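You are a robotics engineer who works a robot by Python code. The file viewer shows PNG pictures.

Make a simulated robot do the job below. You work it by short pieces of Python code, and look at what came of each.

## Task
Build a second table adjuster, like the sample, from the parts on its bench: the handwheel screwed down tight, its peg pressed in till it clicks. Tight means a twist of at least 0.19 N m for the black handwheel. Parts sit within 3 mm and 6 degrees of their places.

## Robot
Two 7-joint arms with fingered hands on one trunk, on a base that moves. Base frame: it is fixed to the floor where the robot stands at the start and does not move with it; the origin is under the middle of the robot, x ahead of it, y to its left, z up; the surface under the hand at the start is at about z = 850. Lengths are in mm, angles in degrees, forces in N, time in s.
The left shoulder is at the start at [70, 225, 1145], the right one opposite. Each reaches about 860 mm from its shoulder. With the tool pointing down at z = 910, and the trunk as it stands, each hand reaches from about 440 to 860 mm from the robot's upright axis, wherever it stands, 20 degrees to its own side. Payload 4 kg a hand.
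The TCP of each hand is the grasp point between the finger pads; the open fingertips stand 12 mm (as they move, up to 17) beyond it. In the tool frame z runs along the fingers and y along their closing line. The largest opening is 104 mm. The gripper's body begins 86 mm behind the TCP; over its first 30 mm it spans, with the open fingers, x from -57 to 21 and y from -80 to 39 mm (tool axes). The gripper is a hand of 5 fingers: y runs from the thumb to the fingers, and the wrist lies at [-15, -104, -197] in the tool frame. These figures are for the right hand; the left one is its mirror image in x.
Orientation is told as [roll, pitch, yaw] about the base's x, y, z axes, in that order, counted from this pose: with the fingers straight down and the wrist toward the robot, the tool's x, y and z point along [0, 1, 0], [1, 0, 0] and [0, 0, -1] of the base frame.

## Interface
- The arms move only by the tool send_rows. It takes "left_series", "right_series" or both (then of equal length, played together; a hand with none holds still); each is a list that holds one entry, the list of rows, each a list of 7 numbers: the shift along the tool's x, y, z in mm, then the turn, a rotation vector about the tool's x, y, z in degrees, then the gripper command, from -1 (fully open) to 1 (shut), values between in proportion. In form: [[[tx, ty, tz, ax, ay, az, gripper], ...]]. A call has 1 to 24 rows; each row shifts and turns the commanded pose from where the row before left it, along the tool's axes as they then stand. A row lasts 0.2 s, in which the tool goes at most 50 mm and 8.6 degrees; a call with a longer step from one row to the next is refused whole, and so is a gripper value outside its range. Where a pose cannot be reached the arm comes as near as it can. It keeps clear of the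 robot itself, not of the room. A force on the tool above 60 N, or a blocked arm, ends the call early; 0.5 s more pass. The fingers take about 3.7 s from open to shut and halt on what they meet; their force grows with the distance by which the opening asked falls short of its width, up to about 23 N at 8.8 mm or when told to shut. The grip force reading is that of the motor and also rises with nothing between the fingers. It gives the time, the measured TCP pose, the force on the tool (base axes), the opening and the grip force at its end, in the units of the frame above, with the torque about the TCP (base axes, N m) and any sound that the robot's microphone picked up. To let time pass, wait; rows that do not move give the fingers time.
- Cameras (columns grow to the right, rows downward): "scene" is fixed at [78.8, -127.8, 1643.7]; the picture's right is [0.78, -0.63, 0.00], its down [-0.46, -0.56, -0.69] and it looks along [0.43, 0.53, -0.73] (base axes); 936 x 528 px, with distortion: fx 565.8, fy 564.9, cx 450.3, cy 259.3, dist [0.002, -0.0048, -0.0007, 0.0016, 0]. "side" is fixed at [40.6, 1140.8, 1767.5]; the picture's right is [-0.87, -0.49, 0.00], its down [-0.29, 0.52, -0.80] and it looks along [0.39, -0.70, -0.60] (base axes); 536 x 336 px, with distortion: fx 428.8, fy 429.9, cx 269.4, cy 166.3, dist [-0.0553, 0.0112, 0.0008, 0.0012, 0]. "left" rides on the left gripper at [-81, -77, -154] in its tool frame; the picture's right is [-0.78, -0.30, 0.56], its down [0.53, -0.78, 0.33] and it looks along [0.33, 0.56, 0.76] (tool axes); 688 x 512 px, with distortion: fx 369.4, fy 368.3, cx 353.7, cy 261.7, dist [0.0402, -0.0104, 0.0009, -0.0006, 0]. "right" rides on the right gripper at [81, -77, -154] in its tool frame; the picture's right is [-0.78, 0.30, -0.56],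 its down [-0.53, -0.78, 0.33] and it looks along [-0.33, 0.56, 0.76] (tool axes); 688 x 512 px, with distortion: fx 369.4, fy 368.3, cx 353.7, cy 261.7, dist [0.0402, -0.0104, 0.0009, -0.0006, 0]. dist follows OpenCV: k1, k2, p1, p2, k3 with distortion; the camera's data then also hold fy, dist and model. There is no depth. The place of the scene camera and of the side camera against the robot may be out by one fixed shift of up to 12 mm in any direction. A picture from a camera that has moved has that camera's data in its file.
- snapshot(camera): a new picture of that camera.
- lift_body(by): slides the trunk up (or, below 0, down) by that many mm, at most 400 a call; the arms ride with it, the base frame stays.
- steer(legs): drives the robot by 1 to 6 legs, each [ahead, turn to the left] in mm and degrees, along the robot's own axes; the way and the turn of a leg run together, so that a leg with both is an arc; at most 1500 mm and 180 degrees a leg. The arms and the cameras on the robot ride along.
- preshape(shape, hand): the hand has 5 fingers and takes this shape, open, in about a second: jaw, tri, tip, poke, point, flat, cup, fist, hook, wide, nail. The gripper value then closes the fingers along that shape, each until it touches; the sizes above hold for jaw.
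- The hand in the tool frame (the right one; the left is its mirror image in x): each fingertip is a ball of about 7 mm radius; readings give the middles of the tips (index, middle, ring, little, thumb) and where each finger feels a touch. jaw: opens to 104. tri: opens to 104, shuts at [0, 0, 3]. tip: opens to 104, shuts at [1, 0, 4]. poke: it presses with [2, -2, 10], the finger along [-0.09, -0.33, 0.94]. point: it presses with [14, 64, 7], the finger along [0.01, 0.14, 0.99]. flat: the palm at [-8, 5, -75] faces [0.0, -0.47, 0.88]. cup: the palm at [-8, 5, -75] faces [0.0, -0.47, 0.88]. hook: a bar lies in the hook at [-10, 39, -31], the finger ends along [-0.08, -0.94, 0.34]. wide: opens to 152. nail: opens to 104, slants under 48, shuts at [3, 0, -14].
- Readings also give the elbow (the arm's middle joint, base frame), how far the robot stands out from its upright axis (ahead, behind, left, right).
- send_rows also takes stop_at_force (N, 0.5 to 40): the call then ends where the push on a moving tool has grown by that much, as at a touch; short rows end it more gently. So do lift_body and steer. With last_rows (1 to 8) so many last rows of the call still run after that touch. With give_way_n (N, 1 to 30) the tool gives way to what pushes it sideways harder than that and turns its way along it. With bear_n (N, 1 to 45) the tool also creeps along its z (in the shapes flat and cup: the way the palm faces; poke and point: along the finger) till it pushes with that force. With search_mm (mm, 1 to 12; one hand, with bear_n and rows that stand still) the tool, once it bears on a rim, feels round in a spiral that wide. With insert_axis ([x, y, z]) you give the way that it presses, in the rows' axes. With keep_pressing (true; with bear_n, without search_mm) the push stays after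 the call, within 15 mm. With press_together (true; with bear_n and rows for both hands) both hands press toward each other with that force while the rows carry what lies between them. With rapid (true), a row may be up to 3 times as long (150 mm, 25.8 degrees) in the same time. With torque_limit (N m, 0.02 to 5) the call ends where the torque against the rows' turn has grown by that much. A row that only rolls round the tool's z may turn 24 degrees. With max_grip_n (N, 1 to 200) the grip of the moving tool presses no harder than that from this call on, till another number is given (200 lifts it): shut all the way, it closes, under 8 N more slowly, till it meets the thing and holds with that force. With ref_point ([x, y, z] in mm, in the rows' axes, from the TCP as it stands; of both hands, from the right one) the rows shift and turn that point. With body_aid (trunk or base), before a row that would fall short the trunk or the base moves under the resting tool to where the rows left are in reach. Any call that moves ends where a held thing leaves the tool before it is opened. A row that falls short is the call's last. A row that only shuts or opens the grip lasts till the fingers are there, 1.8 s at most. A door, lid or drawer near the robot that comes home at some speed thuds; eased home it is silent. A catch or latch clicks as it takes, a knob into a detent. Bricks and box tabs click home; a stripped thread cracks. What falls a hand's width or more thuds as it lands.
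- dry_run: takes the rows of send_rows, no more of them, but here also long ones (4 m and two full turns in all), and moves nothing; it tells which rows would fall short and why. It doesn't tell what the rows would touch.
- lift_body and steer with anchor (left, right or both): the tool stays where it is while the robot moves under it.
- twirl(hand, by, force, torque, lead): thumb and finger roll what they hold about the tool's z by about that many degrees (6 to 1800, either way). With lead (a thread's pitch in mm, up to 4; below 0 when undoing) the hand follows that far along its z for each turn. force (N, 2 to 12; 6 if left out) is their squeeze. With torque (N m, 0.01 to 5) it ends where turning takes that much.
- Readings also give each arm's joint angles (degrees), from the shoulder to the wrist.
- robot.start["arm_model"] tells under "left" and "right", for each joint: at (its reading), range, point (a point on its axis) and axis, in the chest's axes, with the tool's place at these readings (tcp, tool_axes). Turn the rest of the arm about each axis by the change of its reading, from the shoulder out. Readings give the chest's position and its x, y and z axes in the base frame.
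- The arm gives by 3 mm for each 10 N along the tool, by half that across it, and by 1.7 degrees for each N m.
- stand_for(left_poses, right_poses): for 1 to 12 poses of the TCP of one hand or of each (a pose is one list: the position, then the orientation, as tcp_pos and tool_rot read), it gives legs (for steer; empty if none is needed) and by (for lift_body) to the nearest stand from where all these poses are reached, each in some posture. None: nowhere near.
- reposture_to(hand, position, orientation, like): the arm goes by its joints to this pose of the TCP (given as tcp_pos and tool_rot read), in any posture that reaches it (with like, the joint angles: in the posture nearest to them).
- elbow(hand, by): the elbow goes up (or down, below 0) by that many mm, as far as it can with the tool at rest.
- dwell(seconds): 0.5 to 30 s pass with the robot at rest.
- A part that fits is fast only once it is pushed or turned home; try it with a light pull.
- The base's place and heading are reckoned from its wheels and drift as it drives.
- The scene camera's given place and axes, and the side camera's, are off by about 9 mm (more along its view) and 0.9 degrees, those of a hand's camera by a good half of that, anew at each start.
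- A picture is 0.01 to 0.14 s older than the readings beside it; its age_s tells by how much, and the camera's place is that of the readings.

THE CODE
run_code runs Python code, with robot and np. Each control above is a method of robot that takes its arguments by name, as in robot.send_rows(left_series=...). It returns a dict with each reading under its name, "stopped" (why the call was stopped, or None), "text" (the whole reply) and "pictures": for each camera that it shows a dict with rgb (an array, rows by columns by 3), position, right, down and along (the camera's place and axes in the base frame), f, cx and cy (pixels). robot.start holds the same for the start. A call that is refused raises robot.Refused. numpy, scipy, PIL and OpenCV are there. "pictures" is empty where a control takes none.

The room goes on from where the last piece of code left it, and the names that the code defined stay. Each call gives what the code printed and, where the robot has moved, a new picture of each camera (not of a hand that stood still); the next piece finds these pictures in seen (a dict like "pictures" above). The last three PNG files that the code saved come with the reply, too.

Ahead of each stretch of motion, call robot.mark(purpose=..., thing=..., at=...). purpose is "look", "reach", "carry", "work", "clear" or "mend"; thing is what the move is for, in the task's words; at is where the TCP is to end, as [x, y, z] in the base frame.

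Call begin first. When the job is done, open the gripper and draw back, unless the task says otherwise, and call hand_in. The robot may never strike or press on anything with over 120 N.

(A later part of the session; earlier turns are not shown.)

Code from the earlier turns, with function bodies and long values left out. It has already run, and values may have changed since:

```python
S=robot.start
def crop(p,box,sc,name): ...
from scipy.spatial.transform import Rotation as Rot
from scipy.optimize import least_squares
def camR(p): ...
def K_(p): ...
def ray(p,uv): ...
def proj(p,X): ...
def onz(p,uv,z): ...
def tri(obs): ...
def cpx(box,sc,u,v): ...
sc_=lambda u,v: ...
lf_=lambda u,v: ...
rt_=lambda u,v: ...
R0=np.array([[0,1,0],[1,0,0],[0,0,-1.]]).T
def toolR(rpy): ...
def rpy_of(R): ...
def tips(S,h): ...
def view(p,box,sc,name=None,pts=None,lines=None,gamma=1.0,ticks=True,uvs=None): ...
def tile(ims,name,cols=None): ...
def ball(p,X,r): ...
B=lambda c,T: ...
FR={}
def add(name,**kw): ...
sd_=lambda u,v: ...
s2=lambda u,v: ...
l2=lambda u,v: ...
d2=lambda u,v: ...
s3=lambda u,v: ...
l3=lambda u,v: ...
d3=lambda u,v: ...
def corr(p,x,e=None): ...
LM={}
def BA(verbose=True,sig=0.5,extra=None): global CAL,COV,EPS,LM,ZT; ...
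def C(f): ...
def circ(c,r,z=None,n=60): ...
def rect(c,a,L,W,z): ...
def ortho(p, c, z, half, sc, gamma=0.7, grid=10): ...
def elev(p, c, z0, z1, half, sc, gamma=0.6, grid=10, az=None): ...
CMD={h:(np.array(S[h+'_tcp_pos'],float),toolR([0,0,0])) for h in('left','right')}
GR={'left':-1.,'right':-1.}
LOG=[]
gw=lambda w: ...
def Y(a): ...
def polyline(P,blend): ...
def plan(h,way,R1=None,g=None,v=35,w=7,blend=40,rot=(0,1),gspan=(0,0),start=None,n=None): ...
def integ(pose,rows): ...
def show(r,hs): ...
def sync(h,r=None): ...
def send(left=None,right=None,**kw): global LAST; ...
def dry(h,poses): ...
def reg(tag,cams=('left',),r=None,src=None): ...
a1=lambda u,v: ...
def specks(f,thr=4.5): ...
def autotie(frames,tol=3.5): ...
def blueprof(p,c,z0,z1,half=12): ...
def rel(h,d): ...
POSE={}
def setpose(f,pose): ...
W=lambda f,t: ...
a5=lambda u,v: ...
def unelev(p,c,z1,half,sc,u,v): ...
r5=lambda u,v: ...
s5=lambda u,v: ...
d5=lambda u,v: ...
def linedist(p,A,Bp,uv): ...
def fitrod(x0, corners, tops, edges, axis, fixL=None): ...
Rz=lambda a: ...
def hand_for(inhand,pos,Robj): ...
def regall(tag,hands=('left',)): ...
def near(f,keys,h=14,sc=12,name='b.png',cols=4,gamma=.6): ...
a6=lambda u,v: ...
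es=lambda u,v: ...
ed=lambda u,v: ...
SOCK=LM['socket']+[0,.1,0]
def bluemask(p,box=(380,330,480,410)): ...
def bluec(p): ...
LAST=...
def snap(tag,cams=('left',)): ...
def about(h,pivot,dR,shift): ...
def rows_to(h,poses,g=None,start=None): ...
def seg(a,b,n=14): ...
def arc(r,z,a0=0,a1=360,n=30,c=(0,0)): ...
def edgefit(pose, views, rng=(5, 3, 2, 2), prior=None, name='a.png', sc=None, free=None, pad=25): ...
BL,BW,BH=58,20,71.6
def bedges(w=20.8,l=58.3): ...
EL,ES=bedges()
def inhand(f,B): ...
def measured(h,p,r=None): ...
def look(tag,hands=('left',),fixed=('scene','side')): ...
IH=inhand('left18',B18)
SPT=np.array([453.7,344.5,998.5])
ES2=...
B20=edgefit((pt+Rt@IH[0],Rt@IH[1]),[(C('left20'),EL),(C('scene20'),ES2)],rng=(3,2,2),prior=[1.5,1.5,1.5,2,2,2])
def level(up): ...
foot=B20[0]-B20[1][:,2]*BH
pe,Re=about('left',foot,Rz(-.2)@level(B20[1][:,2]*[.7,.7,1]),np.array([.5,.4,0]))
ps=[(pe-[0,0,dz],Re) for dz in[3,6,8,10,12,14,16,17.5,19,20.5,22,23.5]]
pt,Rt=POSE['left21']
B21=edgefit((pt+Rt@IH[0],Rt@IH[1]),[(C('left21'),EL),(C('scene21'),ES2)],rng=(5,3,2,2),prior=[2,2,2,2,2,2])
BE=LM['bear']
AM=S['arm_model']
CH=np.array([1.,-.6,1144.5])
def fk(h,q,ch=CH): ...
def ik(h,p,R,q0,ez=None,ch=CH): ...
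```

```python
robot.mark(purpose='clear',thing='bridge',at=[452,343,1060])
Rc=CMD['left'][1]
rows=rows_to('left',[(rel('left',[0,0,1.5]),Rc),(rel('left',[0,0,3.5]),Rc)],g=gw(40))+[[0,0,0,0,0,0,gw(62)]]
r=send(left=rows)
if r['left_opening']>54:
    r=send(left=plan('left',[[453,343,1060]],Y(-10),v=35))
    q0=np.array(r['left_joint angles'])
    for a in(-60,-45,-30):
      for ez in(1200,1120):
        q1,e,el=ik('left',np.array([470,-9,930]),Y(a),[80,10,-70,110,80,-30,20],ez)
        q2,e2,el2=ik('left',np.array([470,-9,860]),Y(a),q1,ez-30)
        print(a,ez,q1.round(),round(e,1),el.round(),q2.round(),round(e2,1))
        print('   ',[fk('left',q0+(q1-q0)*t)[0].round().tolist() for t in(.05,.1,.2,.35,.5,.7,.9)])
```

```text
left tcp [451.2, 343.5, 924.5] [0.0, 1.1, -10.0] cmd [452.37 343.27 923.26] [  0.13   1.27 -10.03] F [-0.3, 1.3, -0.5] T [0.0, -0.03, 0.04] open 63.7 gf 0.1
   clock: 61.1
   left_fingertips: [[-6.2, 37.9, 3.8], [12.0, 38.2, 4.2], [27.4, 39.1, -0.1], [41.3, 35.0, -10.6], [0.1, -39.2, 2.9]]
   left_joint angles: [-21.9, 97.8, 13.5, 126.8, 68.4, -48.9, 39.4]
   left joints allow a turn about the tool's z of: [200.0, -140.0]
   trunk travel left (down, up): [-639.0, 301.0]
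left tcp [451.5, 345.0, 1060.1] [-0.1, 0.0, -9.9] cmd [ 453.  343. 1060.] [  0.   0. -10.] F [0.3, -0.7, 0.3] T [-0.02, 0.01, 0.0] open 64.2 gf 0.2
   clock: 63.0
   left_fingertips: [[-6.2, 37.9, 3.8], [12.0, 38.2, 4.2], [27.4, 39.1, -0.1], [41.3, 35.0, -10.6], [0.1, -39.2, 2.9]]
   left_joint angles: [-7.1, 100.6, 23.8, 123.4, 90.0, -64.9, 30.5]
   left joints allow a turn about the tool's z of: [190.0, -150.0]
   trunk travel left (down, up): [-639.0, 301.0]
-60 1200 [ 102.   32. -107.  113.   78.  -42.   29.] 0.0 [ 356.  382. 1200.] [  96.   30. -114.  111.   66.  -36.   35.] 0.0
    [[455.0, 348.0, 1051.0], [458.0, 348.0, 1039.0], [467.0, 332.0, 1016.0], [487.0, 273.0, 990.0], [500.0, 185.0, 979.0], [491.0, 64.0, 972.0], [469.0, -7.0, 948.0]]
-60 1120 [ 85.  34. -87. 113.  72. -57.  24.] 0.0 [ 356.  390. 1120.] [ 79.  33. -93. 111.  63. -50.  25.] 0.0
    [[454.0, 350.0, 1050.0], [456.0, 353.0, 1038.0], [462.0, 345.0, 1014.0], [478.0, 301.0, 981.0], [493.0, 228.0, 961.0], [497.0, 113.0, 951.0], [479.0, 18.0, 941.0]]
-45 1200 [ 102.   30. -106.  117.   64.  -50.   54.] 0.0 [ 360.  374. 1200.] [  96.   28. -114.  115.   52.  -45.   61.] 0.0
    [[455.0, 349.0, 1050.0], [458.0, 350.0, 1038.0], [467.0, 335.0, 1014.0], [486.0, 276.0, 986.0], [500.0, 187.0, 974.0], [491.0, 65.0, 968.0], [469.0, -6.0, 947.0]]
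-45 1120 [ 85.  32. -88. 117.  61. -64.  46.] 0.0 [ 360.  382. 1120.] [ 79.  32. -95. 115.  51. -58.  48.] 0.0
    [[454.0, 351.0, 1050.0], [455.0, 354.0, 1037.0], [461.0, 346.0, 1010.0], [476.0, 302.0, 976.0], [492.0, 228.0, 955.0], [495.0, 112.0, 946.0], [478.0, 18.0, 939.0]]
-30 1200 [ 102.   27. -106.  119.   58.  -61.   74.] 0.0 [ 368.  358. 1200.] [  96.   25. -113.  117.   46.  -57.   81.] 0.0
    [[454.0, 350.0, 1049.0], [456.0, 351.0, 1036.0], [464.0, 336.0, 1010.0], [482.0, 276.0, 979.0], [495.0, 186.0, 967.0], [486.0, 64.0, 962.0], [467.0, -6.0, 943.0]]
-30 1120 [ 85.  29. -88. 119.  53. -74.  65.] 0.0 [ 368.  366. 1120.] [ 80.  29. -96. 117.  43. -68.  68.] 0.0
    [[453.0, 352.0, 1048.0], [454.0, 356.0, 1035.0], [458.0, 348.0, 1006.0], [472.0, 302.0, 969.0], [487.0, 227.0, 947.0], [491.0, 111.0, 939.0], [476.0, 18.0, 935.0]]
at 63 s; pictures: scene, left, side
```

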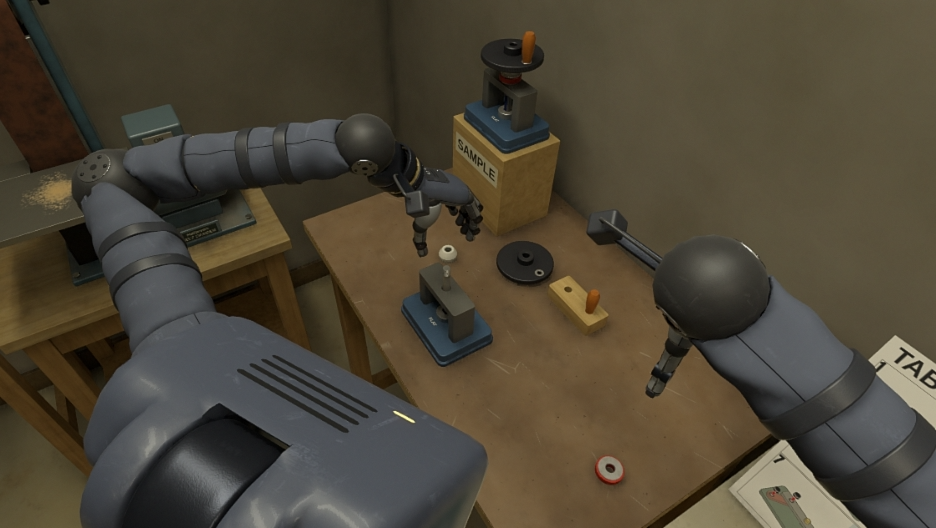

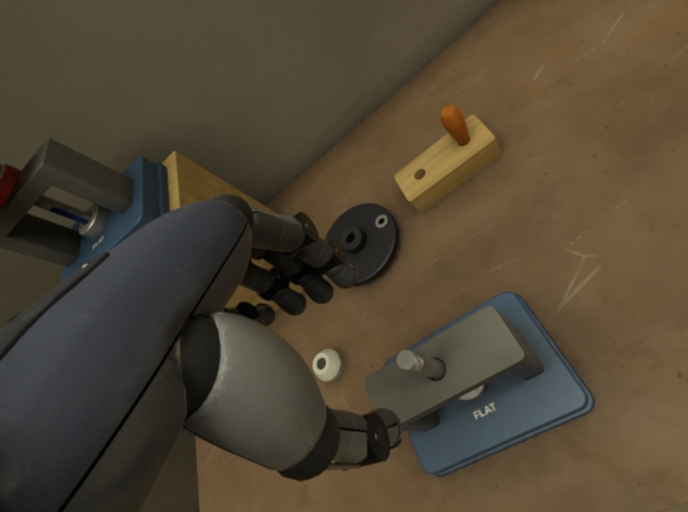

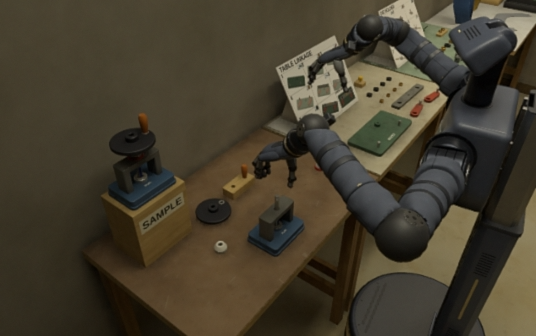

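```python
look('22')
EL3=[seg([-52,20.8,0],[20,20.8,0],20),seg([-52,-20.8,0],[0,-20.8,0],20),seg([-58.3,-15,0],[-58.3,15,0]),seg([58.3,-15,0],[58.3,5,0]),seg([-58.3,-15,-BH],[-58.3,15,-BH])]
ES3=[seg([-52,20.8,0],[52,20.8,0],24),seg([-52,-20.8,0],[0,-20.8,0],10),seg([-58.3,-15,0],[-58.3,15,0]),seg([58.3,-5,0],[58.3,15,0]),seg([-58.3,-15,-BH],[-58.3,15,-BH])]
B22=edgefit((np.array([454,345,949.7]),Rz(82)),[(C('left22'),EL3),(C('scene22'),ES3)],rng=(3,2,2))
for tg,a in(([465,200,1060],-30),([465,150,1040],-35),([470,100,1030],-40),([470,60,1000],-45)):
    for ez in(1240,1190):
        q1,e,el=ik('left',np.array(tg),Y(a),[80,30,-70,110,80,-50,40],ez)
        pa=np.array([fk('left',q0+(q1-q0)*t)[0] for t in np.linspace(0,1,41)])
        print(tg,ez,q1.round(),round(e,1),el.round(),pa[[4,8,12,16,20,26,32]].round().tolist())
```

```text
left measured [ 451.6   345.04 1060.11] [-0.04 -0.05 -9.91]
pos [453.   347.48 947.88] rot [-0.41  0.37 82.21] up [-0.006, 0.007, 1.0] sd [0.08 0.06 0.21 0.09 0.4  0.1 ] med 0.29398043714309896
[465, 200, 1060] 1240 [ 130.   65. -113.  125.   92.  -59.   32.] 0.0 [ 197.  514. 1240.] [[449.0, 349.0, 1055.0], [449.0, 343.0, 1048.0], [452.0, 326.0, 1043.0], [457.0, 301.0, 1040.0], [461.0, 272.0, 1041.0], [464.0, 229.0, 1046.0], [464.0, 199.0, 1051.0]]
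[465, 200, 1060] 1190 [107.  66. -87. 125.  88. -69.  32.] 0.0 [ 215.  518. 1190.] [[449.0, 351.0, 1056.0], [448.0, 349.0, 1050.0], [449.0, 339.0, 1045.0], [452.0, 321.0, 1041.0], [457.0, 298.0, 1040.0], [462.0, 260.0, 1043.0], [464.0, 226.0, 1050.0]]
[465, 150, 1040] 1240 [ 122.   58. -108.  125.   88.  -57.   36.] 0.0 [ 237.  494. 1240.] [[451.0, 347.0, 1053.0], [452.0, 338.0, 1043.0], [456.0, 316.0, 1036.0], [462.0, 285.0, 1033.0], [467.0, 250.0, 1033.0], [468.0, 196.0, 1036.0], [465.0, 157.0, 1039.0]]
[465, 150, 1040] 1190 [104.  59. -87. 125.  84. -67.  35.] 0.0 [ 252.  497. 1190.] [[450.0, 349.0, 1053.0], [450.0, 344.0, 1044.0], [453.0, 329.0, 1036.0], [458.0, 305.0, 1030.0], [463.0, 275.0, 1028.0], [467.0, 226.0, 1031.0], [467.0, 182.0, 1035.0]]
[470, 100, 1030] 1240 [ 116.   50. -104.  123.   86.  -55.   38.] 0.0 [ 278.  464. 1240.] [[452.0, 347.0, 1051.0], [456.0, 335.0, 1039.0], [463.0, 309.0, 1031.0], [470.0, 273.0, 1027.0], [476.0, 230.0, 1028.0], [477.0, 166.0, 1033.0], [471.0, 116.0, 1034.0]]
[470, 100, 1030] 1190 [101.  51. -87. 123.  81. -65.  36.] 0.0 [ 291.  467. 1190.] [[451.0, 349.0, 1051.0], [453.0, 342.0, 1039.0], [459.0, 322.0, 1029.0], [466.0, 292.0, 1023.0], [472.0, 255.0, 1021.0], [477.0, 195.0, 1024.0], [475.0, 141.0, 1029.0]]
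[470, 60, 1000] 1240 [ 113.   43. -107.  121.   82.  -50.   39.] 0.0 [ 307.  435. 1240.] [[454.0, 346.0, 1047.0], [460.0, 332.0, 1032.0], [469.0, 301.0, 1021.0], [478.0, 258.0, 1016.0], [484.0, 208.0, 1015.0], [482.0, 133.0, 1018.0], [472.0, 76.0, 1015.0]]
[470, 60, 1000] 1190 [101.  45. -92. 121.  78. -60.  37.] 0.0 [ 316.  441. 1190.] [[453.0, 349.0, 1047.0], [457.0, 339.0, 1031.0], [465.0, 315.0, 1018.0], [473.0, 279.0, 1010.0], [481.0, 235.0, 1006.0], [484.0, 164.0, 1008.0], [478.0, 102.0, 1008.0]]
at 63 s; pictures: a.png
```

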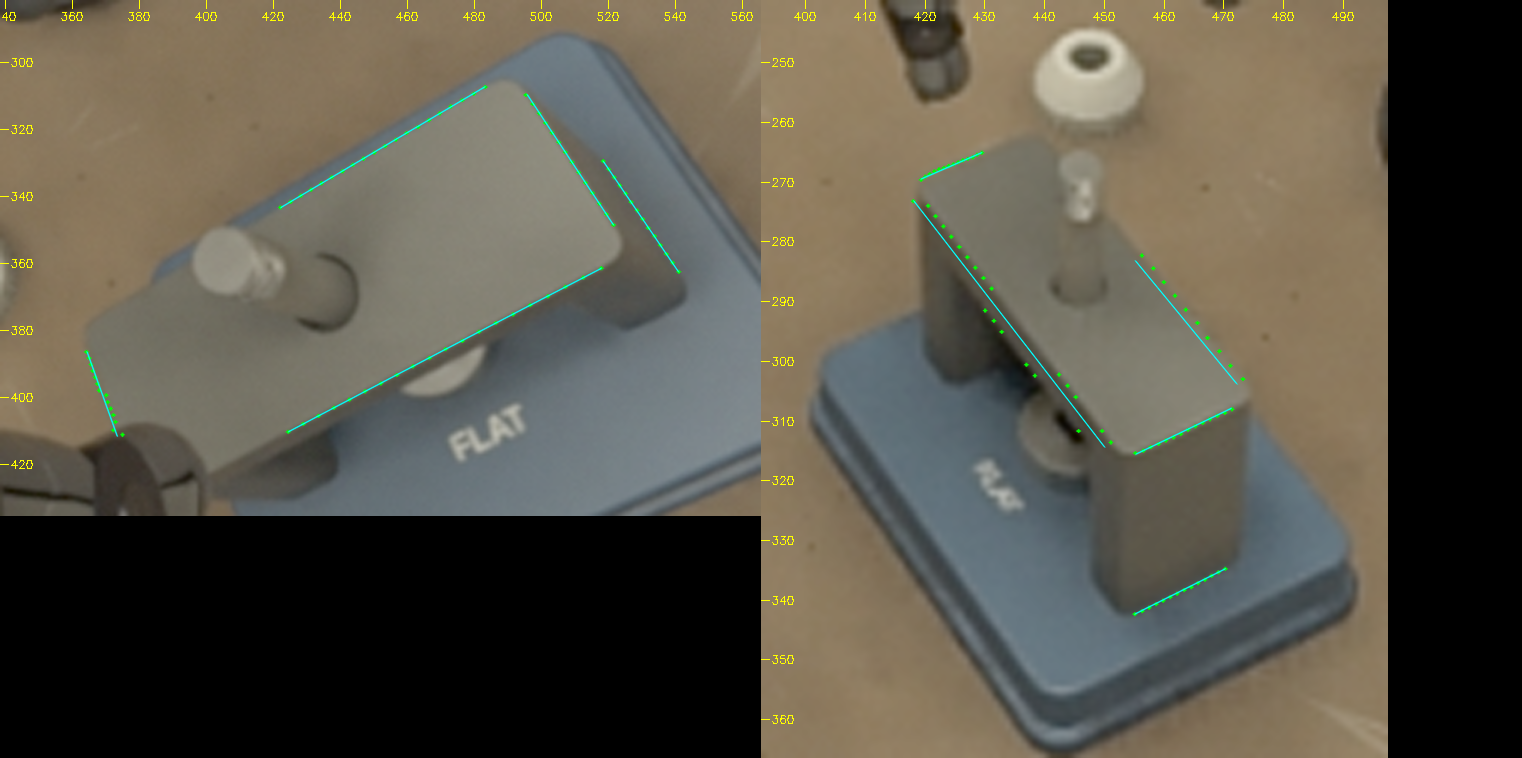

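```python
setpose('left22',CMD['left'])
robot.mark(purpose='reach',thing='red bearing',at=[470,-9,863])
r=robot.reposture_to(hand='left',position=[465,150,1045],orientation=[0,0,-35],like=[110,58,-95,125,85,-63,35]);LAST=r
CMD['left']=(np.array([465,150,1045.]),Y(-35));show(r,['left'])
if not r['stopped']:
    rows=plan('left',[[470,-9,935],[470,-9,890]],Y(-50),v=35,blend=40,rot=(0,.8))
    t_=robot.dry_run(left_series=[rows+[[0,0,30,0,0,0,GR['left']]]])['text'];print(t_)
    if t_.startswith('every'): r=send(left=rows)
```

```text
left tcp [465.1, 149.4, 1045.2] [-0.2, 0.1, -35.1] cmd [ 465.  150. 1045.] [  0.   0. -35.] F [0.4, -0.2, -0.4] T [0.02, -0.01, 0.03] open 64.2 gf 0.0
   clock: 67.2
   left_fingertips: [[-6.2, 37.9, 3.8], [12.0, 38.2, 4.2], [27.4, 39.1, -0.1], [42.2, 36.3, -10.4], [0.1, -39.2, 2.9]]
   left_joint angles: [107.5, 58.8, -90.4, 124.5, 85.8, -65.5, 34.7]
   trunk travel left (down, up): [-639.0, 301.0]
every row is in reach
left fingertips at the last pose, as now bent (base frame): [[490.0, -42.0, 856.0], [503.0, -31.0, 856.0], [516.0, -21.0, 860.0], [525.0, -10.0, 871.0], [445.0, 21.0, 857.0]]
left tcp [468.9, -9.5, 890.3] [0.1, 0.4, -50.1] cmd [470.  -9. 890.] [  0.   0. -50.] F [0.5, 0.4, -0.1] T [-0.03, 0.0, 0.04] open 64.2 gf 0.1
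   clock: 69.4
   left_fingertips: [[-6.2, 37.9, 3.8], [12.0, 38.2, 4.2], [27.4, 39.1, -0.1], [42.2, 36.3, -10.4], [0.1, -39.2, 2.9]]
   left_joint angles: [89.5, 31.5, -99.8, 114.9, 60.4, -51.9, 44.1]
   left joints allow a turn about the tool's z of: [190.0, -140.0]
   trunk travel left (down, up): [-639.0, 301.0]
at 69 s; pictures: scene, left, side
```

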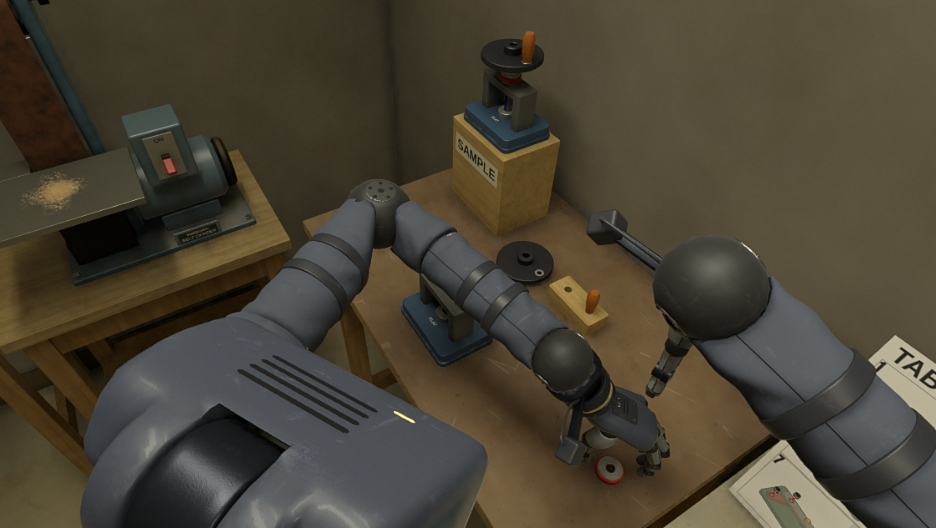

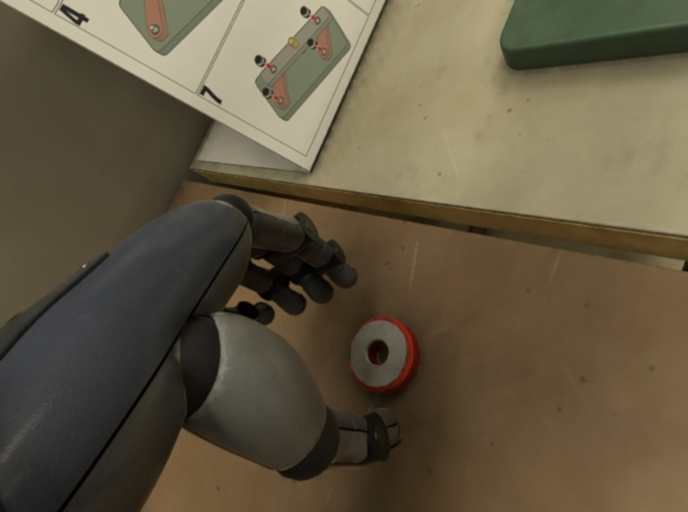

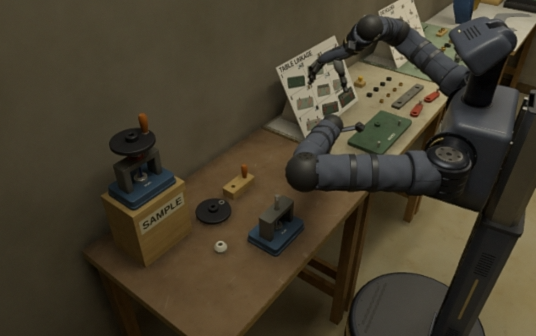

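```python
regall('23');print(measured('left',FR['left23'][1])[0])
Bg=edgefit((BE,np.eye(3)),[(C('left23'),[arc(17.6,0,n=50)]),(C('scene0'),[arc(17.6,0,n=40)])],rng=(3,2,2),free=[0,1,2],pad=14);print(inhand('left23',Bg)[0])
Bg1=edgefit((BE,np.eye(3)),[(C('left23'),[arc(17.6,0,n=50)])],rng=(3,2,2),free=[0,1,2],name=None);print(inhand('left23',Bg1)[0])
for f in('left11','left12'): edgefit((BE,np.eye(3)),[(C(f),[arc(17.6,0,n=50)]),(C('scene0'),[arc(17.6,0,n=40)])],rng=(3,2,2),free=[0,1,2],name=None)
tile([elev(C(f),BE,830,890,30,12,.7,grid=5) for f in('left12','left14')],'b.png')
```

```text
left23 cam in tool [ -78.92  -76.13 -151.71] tcp from cam [470.72  -8.59 889.91] cmd [470.  -9. 890.]
[469.87  -9.19 890.16]
pos [470.76  -7.7  863.19] rot [0. 0. 0.] up [0.0, 0.0, 1.0] sd [0.26 0.05 0.41] med 0.8105297253626014
[ 1.42 -0.5  26.81]
pos [470.55  -7.65 863.6 ] rot [0. 0. 0.] up [0.0, 0.0, 1.0] sd [0.24 0.05 0.38] med 0.31847147244083124
[ 1.29 -0.69 26.4 ]
pos [470.19  -8.95 863.52] rot [0. 0. 0.] up [0.0, 0.0, 1.0] sd [0.1  0.11 0.17] med 0.2766720341067077
pos [470.44  -8.82 862.67] rot [0. 0. 0.] up [0.0, 0.0, 1.0] sd [0.1  0.12 0.16] med 0.282341548092927
at 69 s; pictures: a.png, b.png
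```

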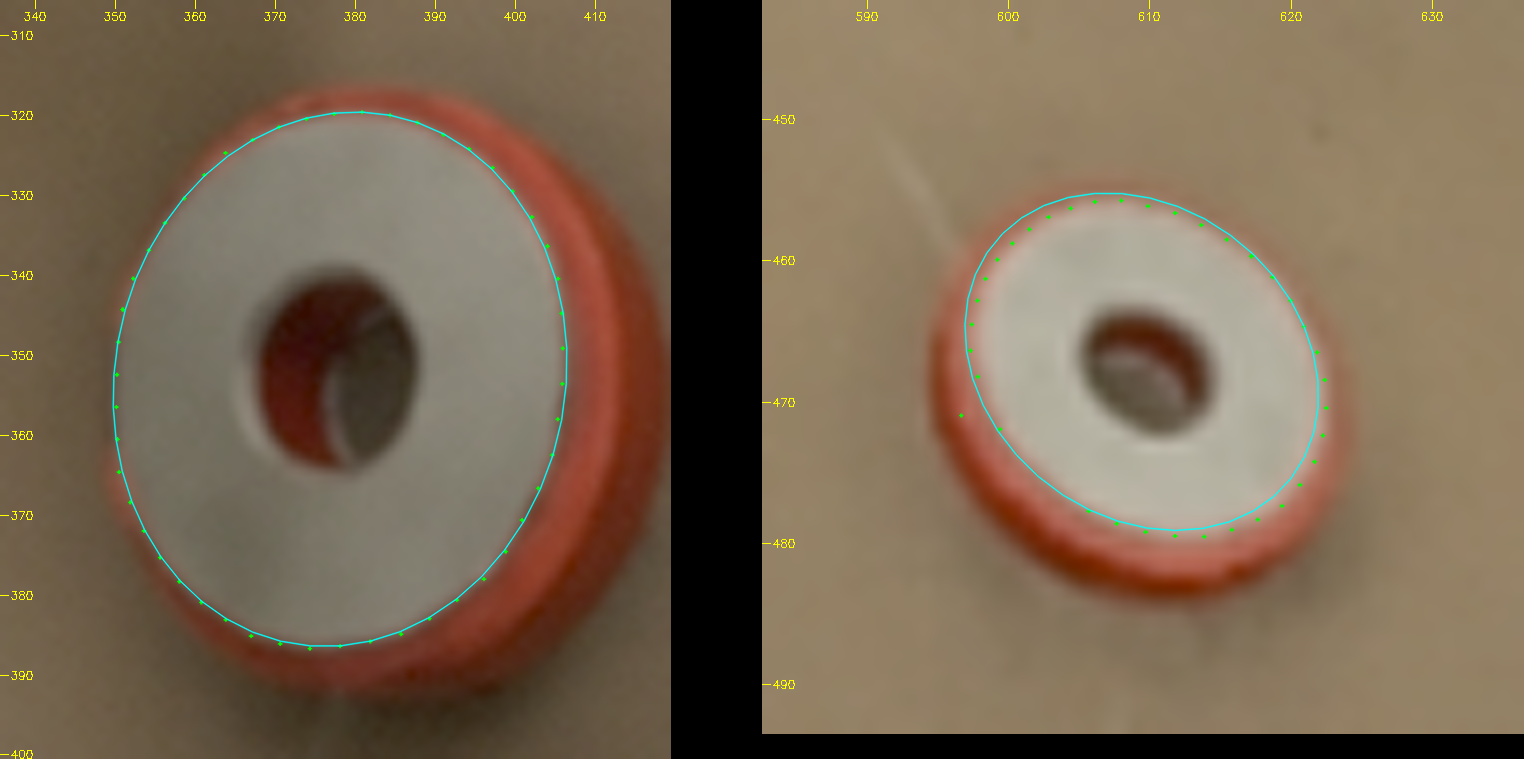

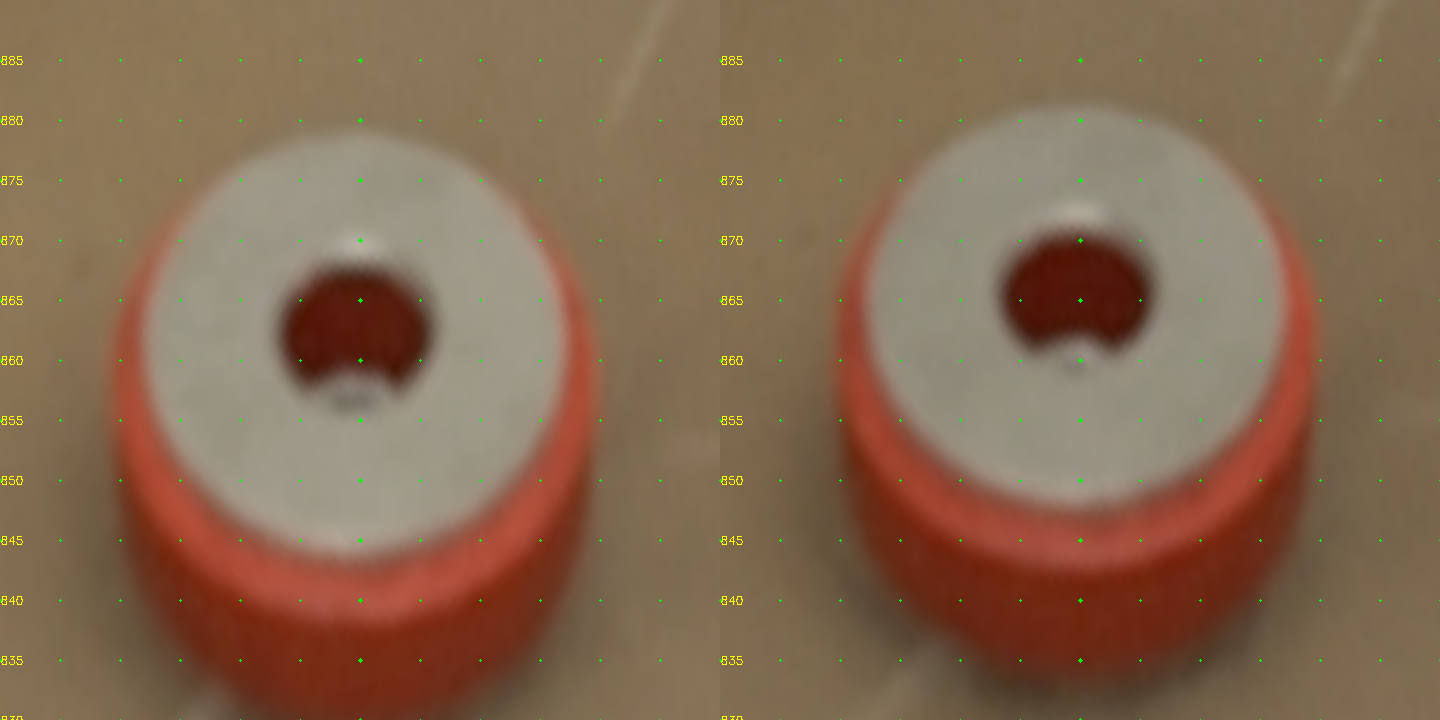

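```python
g=gw(54)
r=send(left=[[.8,-.3,6,0,0,0,g],[0,0,10,0,0,0,g],[0,0,6,0,0,0,g]])
r=send(left=[[0,0,2,0,0,0,g],[0,0,2,0,0,0,g],[0,0,1.5,0,0,0,g],[0,0,1,0,0,0,g]],stop_at_force=2.5)
if r['stopped']: r=send(left=[[0,0,-.8,0,0,0,g]])
r=send(left=[[0,0,0,0,0,0,1.]],max_grip_n=10)
```

```text
left tcp [470.4, -8.2, 868.5] [-0.1, 0.1, -50.0] cmd [470.42  -8.26 868.  ] [  0.   0. -50.] F [-0.2, 0.1, 0.4] T [0.0, 0.02, -0.02] open 53.5 gf 0.0
   clock: 70.4
   left_fingertips: [[-6.2, 33.8, 4.8], [11.0, 33.7, 4.7], [27.6, 34.6, -0.2], [42.6, 36.6, -12.9], [0.0, -34.1, 3.5]]
   left_joint angles: [86.8, 31.7, -100.8, 114.2, 57.0, -50.7, 44.5]
   left joints allow a turn about the tool's z of: [190.0, -140.0]
   trunk travel left (down, up): [-639.0, 301.0]
STOPPED stopped in row 4 (left hand): the force on the tool changed by as much as was asked; the commanded pose now lies on the row's line, as far along as the tool got
left tcp [471.5, -9.0, 861.0] [-0.1, 0.3, -50.1] cmd [471.5  -9.  861. ] [ -0.1   0.3 -50.1] F [-0.5, 0.2, 0.8] T [-0.02, -0.02, 0.01] open 53.8 gf 0.0
   clock: 72.1
   left_fingertips: [[-6.2, 33.8, 4.8], [11.0, 33.7, 4.7], [27.6, 34.6, -0.2], [42.6, 36.6, -12.9], [0.1, -35.4, 2.7]]
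   left_touch: [[-10.2, 35.8, 11.8], [7.4, 32.6, 12.0], -, -, -]
   left_joint angles: [85.9, 31.4, -101.0, 113.7, 56.0, -50.3, 44.6]
   left joints allow a turn about the tool's z of: [190.0, -140.0]
   trunk travel left (down, up): [-639.0, 301.0]
   stopped in row 4 (left hand): the force on the tool changed by as much as was asked; the commanded pose now lies on the row's line, as far along as the tool got
left tcp [470.6, -9.5, 862.9] [-0.1, 0.3, -50.1] cmd [471.5  -9.  861.8] [ -0.1   0.3 -50.1] F [0.7, -0.3, 0.4] T [0.0, 0.0, 0.01] open 54.2 gf 0.0
   clock: 72.8
   left_fingertips: [[-6.2, 33.8, 4.8], [11.9, 33.8, 4.2], [27.6, 34.6, -0.2], [42.6, 36.6, -12.9], [0.1, -35.4, 2.7]]
   left_joint angles: [86.0, 31.4, -101.0, 113.7, 56.2, -50.4, 44.6]
   left joints allow a turn about the tool's z of: [190.0, -140.0]
   trunk travel left (down, up): [-639.0, 301.0]
left tcp [470.5, -9.7, 863.1] [-0.1, 0.3, -50.1] cmd [471.5  -9.  861.8] [ -0.1   0.3 -50.1] F [-0.1, -0.4, 1.1] T [-0.03, 0.02, 0.03] open 29.7 gf 8.4
   clock: 74.5
   left_mean force: [-0.23, -0.17, 0.37]
   left_fingertips: [[-5.4, 23.6, 4.5], [11.0, 21.9, 4.2], [27.3, 17.8, 0.0], [42.3, 19.5, -12.4], [0.4, -25.3, 3.2]]
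   left_touch: [[-4.2, 19.6, 3.6], [8.5, 17.6, 4.0], -, -, [0.0, -19.3, 3.0]]
   left_joint angles: [86.0, 31.4, -100.9, 113.7, 56.2, -50.4, 44.6]
   left joints allow a turn about the tool's z of: [190.0, -140.0]
   trunk travel left (down, up): [-639.0, 301.0]
at 74 s; pictures: scene, left, side
```

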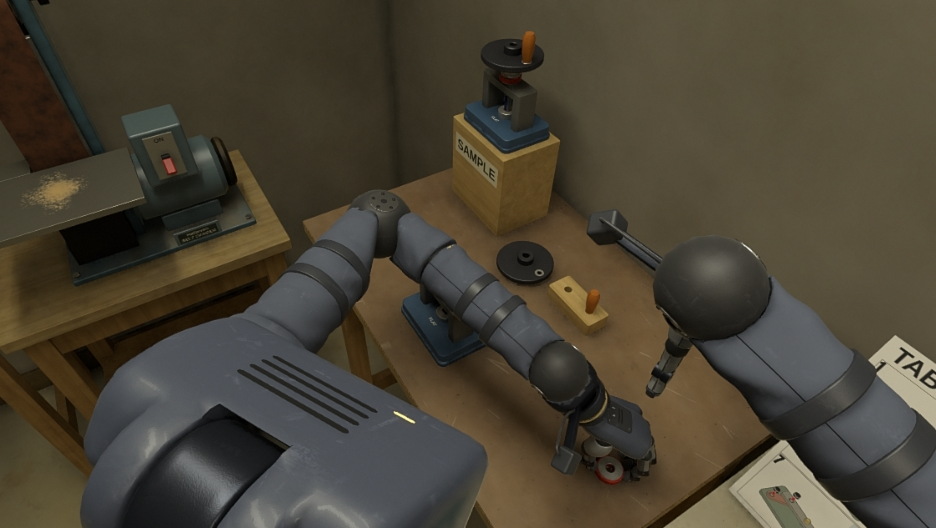

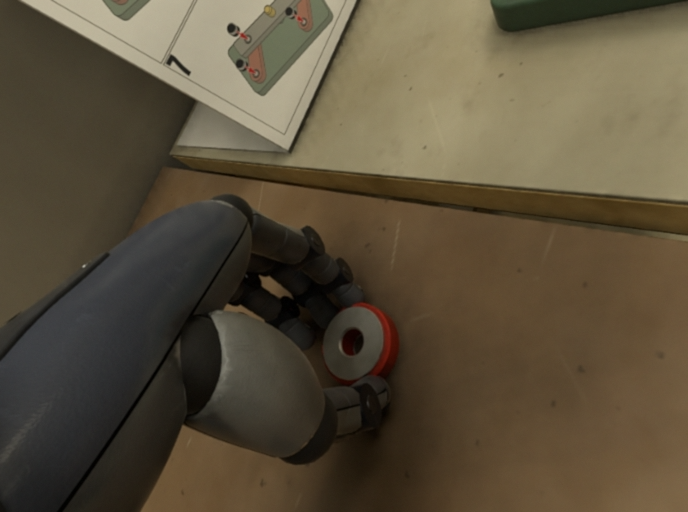

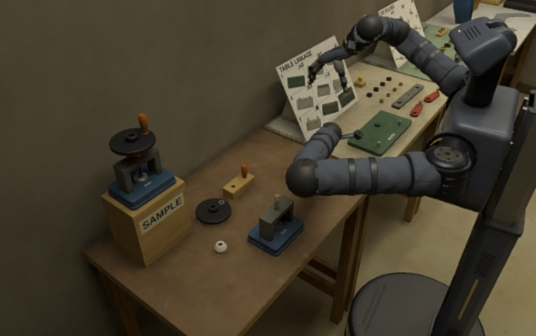

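```python
CMD['left']=(np.array([470.5,-8.9,862.6]),Y(-50))
robot.mark(purpose='carry',thing='red bearing',at=[453,345,963])
r=send(left=plan('left',[rel('left',[0,0,14])],v=6)+[[0,0,0,0,0,0,1.]]*2)
snap('24',('left','scene'))
pt,Rt=POSE['left24']
Bg=edgefit((pt+[0,0,1],np.eye(3)),[(C('left24'),[arc(17.6,0,n=60)])],rng=(5,3,2,2),free=[0,1,2,3,4],pad=20,prior=[2,2,2,5,5,5]);IH=inhand('left24',Bg);print(IH[0])
```

```text
left tcp [470.1, -9.0, 877.0] [-0.1, 0.3, -50.1] cmd [470.5  -8.9 876.6] [  0.   0. -50.] F [0.4, 0.3, -1.0] T [0.01, 0.01, 0.03] open 29.8 gf 10.0
   clock: 75.8
   left_mean force: [-0.19, -0.11, -0.87]
   left_fingertips: [[-5.4, 23.6, 4.5], [11.0, 21.9, 4.2], [27.3, 17.8, 0.0], [42.0, 17.5, -13.3], [0.4, -25.3, 3.2]]
   left_touch: [[-4.1, 19.4, 3.2], [8.2, 18.0, 3.7], -, -, [-0.2, -19.0, 3.2]]
   left_joint angles: [87.5, 31.6, -100.0, 114.3, 58.4, -51.4, 43.9]
   left joints allow a turn about the tool's z of: [190.0, -140.0]
   trunk travel left (down, up): [-639.0, 301.0]
pos [469.38  -8.85 877.58] rot [1.59 0.54 0.01] up [0.009, -0.028, 1.0] sd [0.32 0.05 0.46 0.44 0.43] med 0.3515919157171634
[-0.83 -0.76 -0.98]
at 76 s; pictures: scene, left, side, a.png
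```

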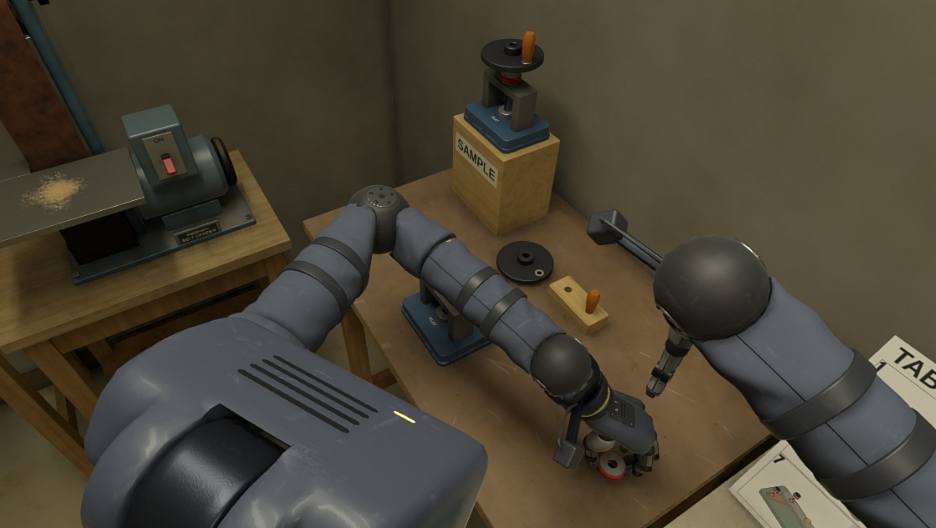

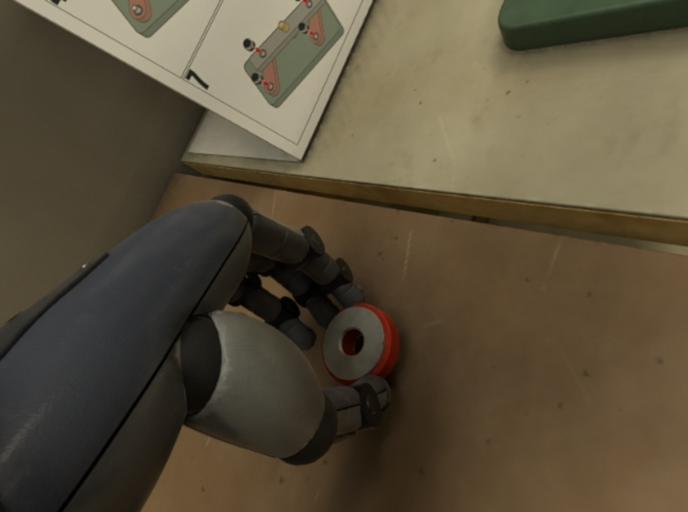

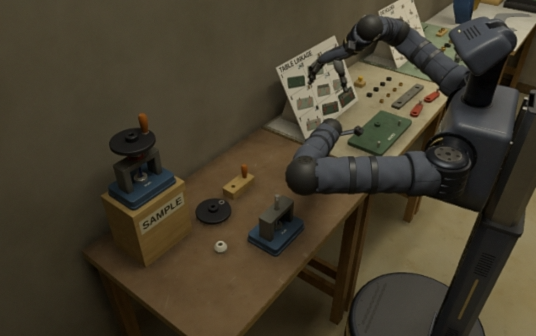

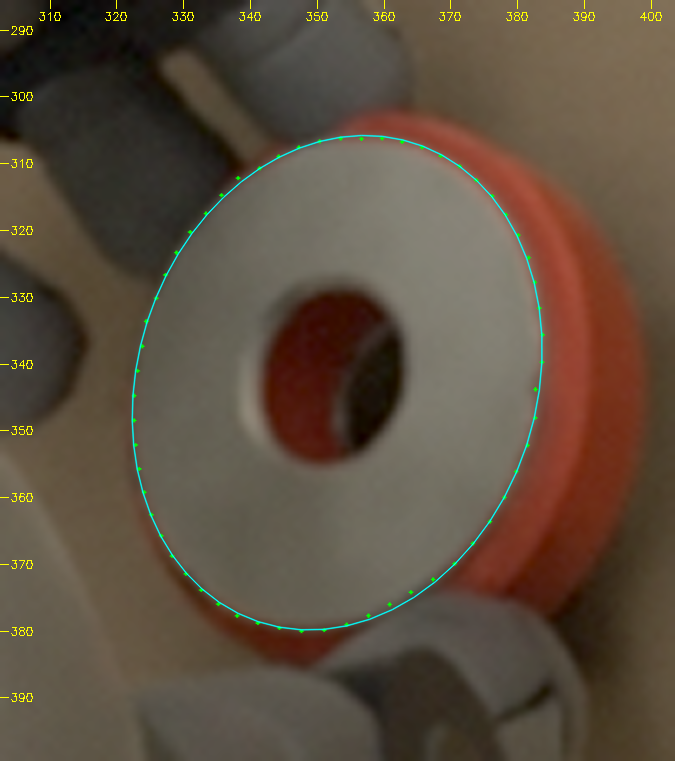

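```python
tile([elev(C(f),SOCK,935,1015,20,10,.6,grid=5) for f in('scene22','side22','left22')],'b.png')
IH=(IH[0],R0.T)
ph,Rh=hand_for(IH,SPT+[0,.4,13+24],Rz(-30));print(ph,rpy_of(Rh))
rows=plan('left',[[466,90,ph[2]+12],[ph[0],ph[1]-5,ph[2]+12],ph],Rh,v=34,w=5,blend=[110,20],rot=(.1,.9))
t_=robot.dry_run(left_series=[rows+[[0,0,75,0,0,0,1]]])['text'];print(t_)
if t_.startswith('every'):
    r=send(left=rows);snap('25',('left','scene','side'));print(measured('left',FR['left25'][1])[0])
    pt,Rt=POSE['left25']
    Bg=edgefit((pt+Rt@IH[0],np.eye(3)),[(C('left25'),[arc(17.6,0,n=60)])],rng=(4,3,2,2),free=[0,1,2,3,4],pad=50,prior=[2,2,2,5,5,5]);print(inhand('left25',Bg)[0])
    tile([elev(C(f),SOCK,935,1075,32,7,.6,grid=5) for f in('scene25','side25','left25')],'c.png')
```

```text
[ 454.77  345.24 1034.52] [  0.   0. -30.]
every row is in reach
left fingertips at the last pose, as now bent (base frame): [[472.0, 329.0, 956.0], [479.0, 344.0, 956.0], [483.0, 361.0, 960.0], [491.0, 373.0, 973.0], [433.0, 358.0, 957.0]]
left tcp [455.8, 346.7, 1035.8] [0.1, -0.1, -29.8] cmd [ 454.77  345.24 1034.52] [  0.   0. -30.] F [0.6, -0.7, -1.5] T [0.02, 0.02, 0.0] open 29.5 gf 10.0
   clock: 79.4
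   left_fingertips: [[-5.4, 23.6, 4.5], [11.0, 21.9, 4.2], [27.3, 17.8, 0.0], [42.0, 17.5, -13.3], [0.4, -25.3, 3.2]]
   left_touch: [[-3.8, 18.7, 3.5], [8.2, 17.7, 4.2], -, -, [0.7, -20.6, 3.0]]
   left_joint angles: [103.3, 86.8, -86.7, 117.9, 97.1, -67.2, 2.5]
   left joints allow a turn about the tool's z of: [170.0, -170.0]
   trunk travel left (down, up): [-639.0, 301.0]
[ 455.24  345.95 1035.74]
pos [ 453.75  345.32 1035.32] rot [ 3.84 -0.02 -0.  ] up [-0.0, -0.067, 0.998] sd [0.35 0.1  0.53 0.45 0.51] med 0.29683201189758923
[-0.43 -0.92 -0.8 ]
at 79 s; pictures: scene, left, side, b.png, a.png, c.png
```

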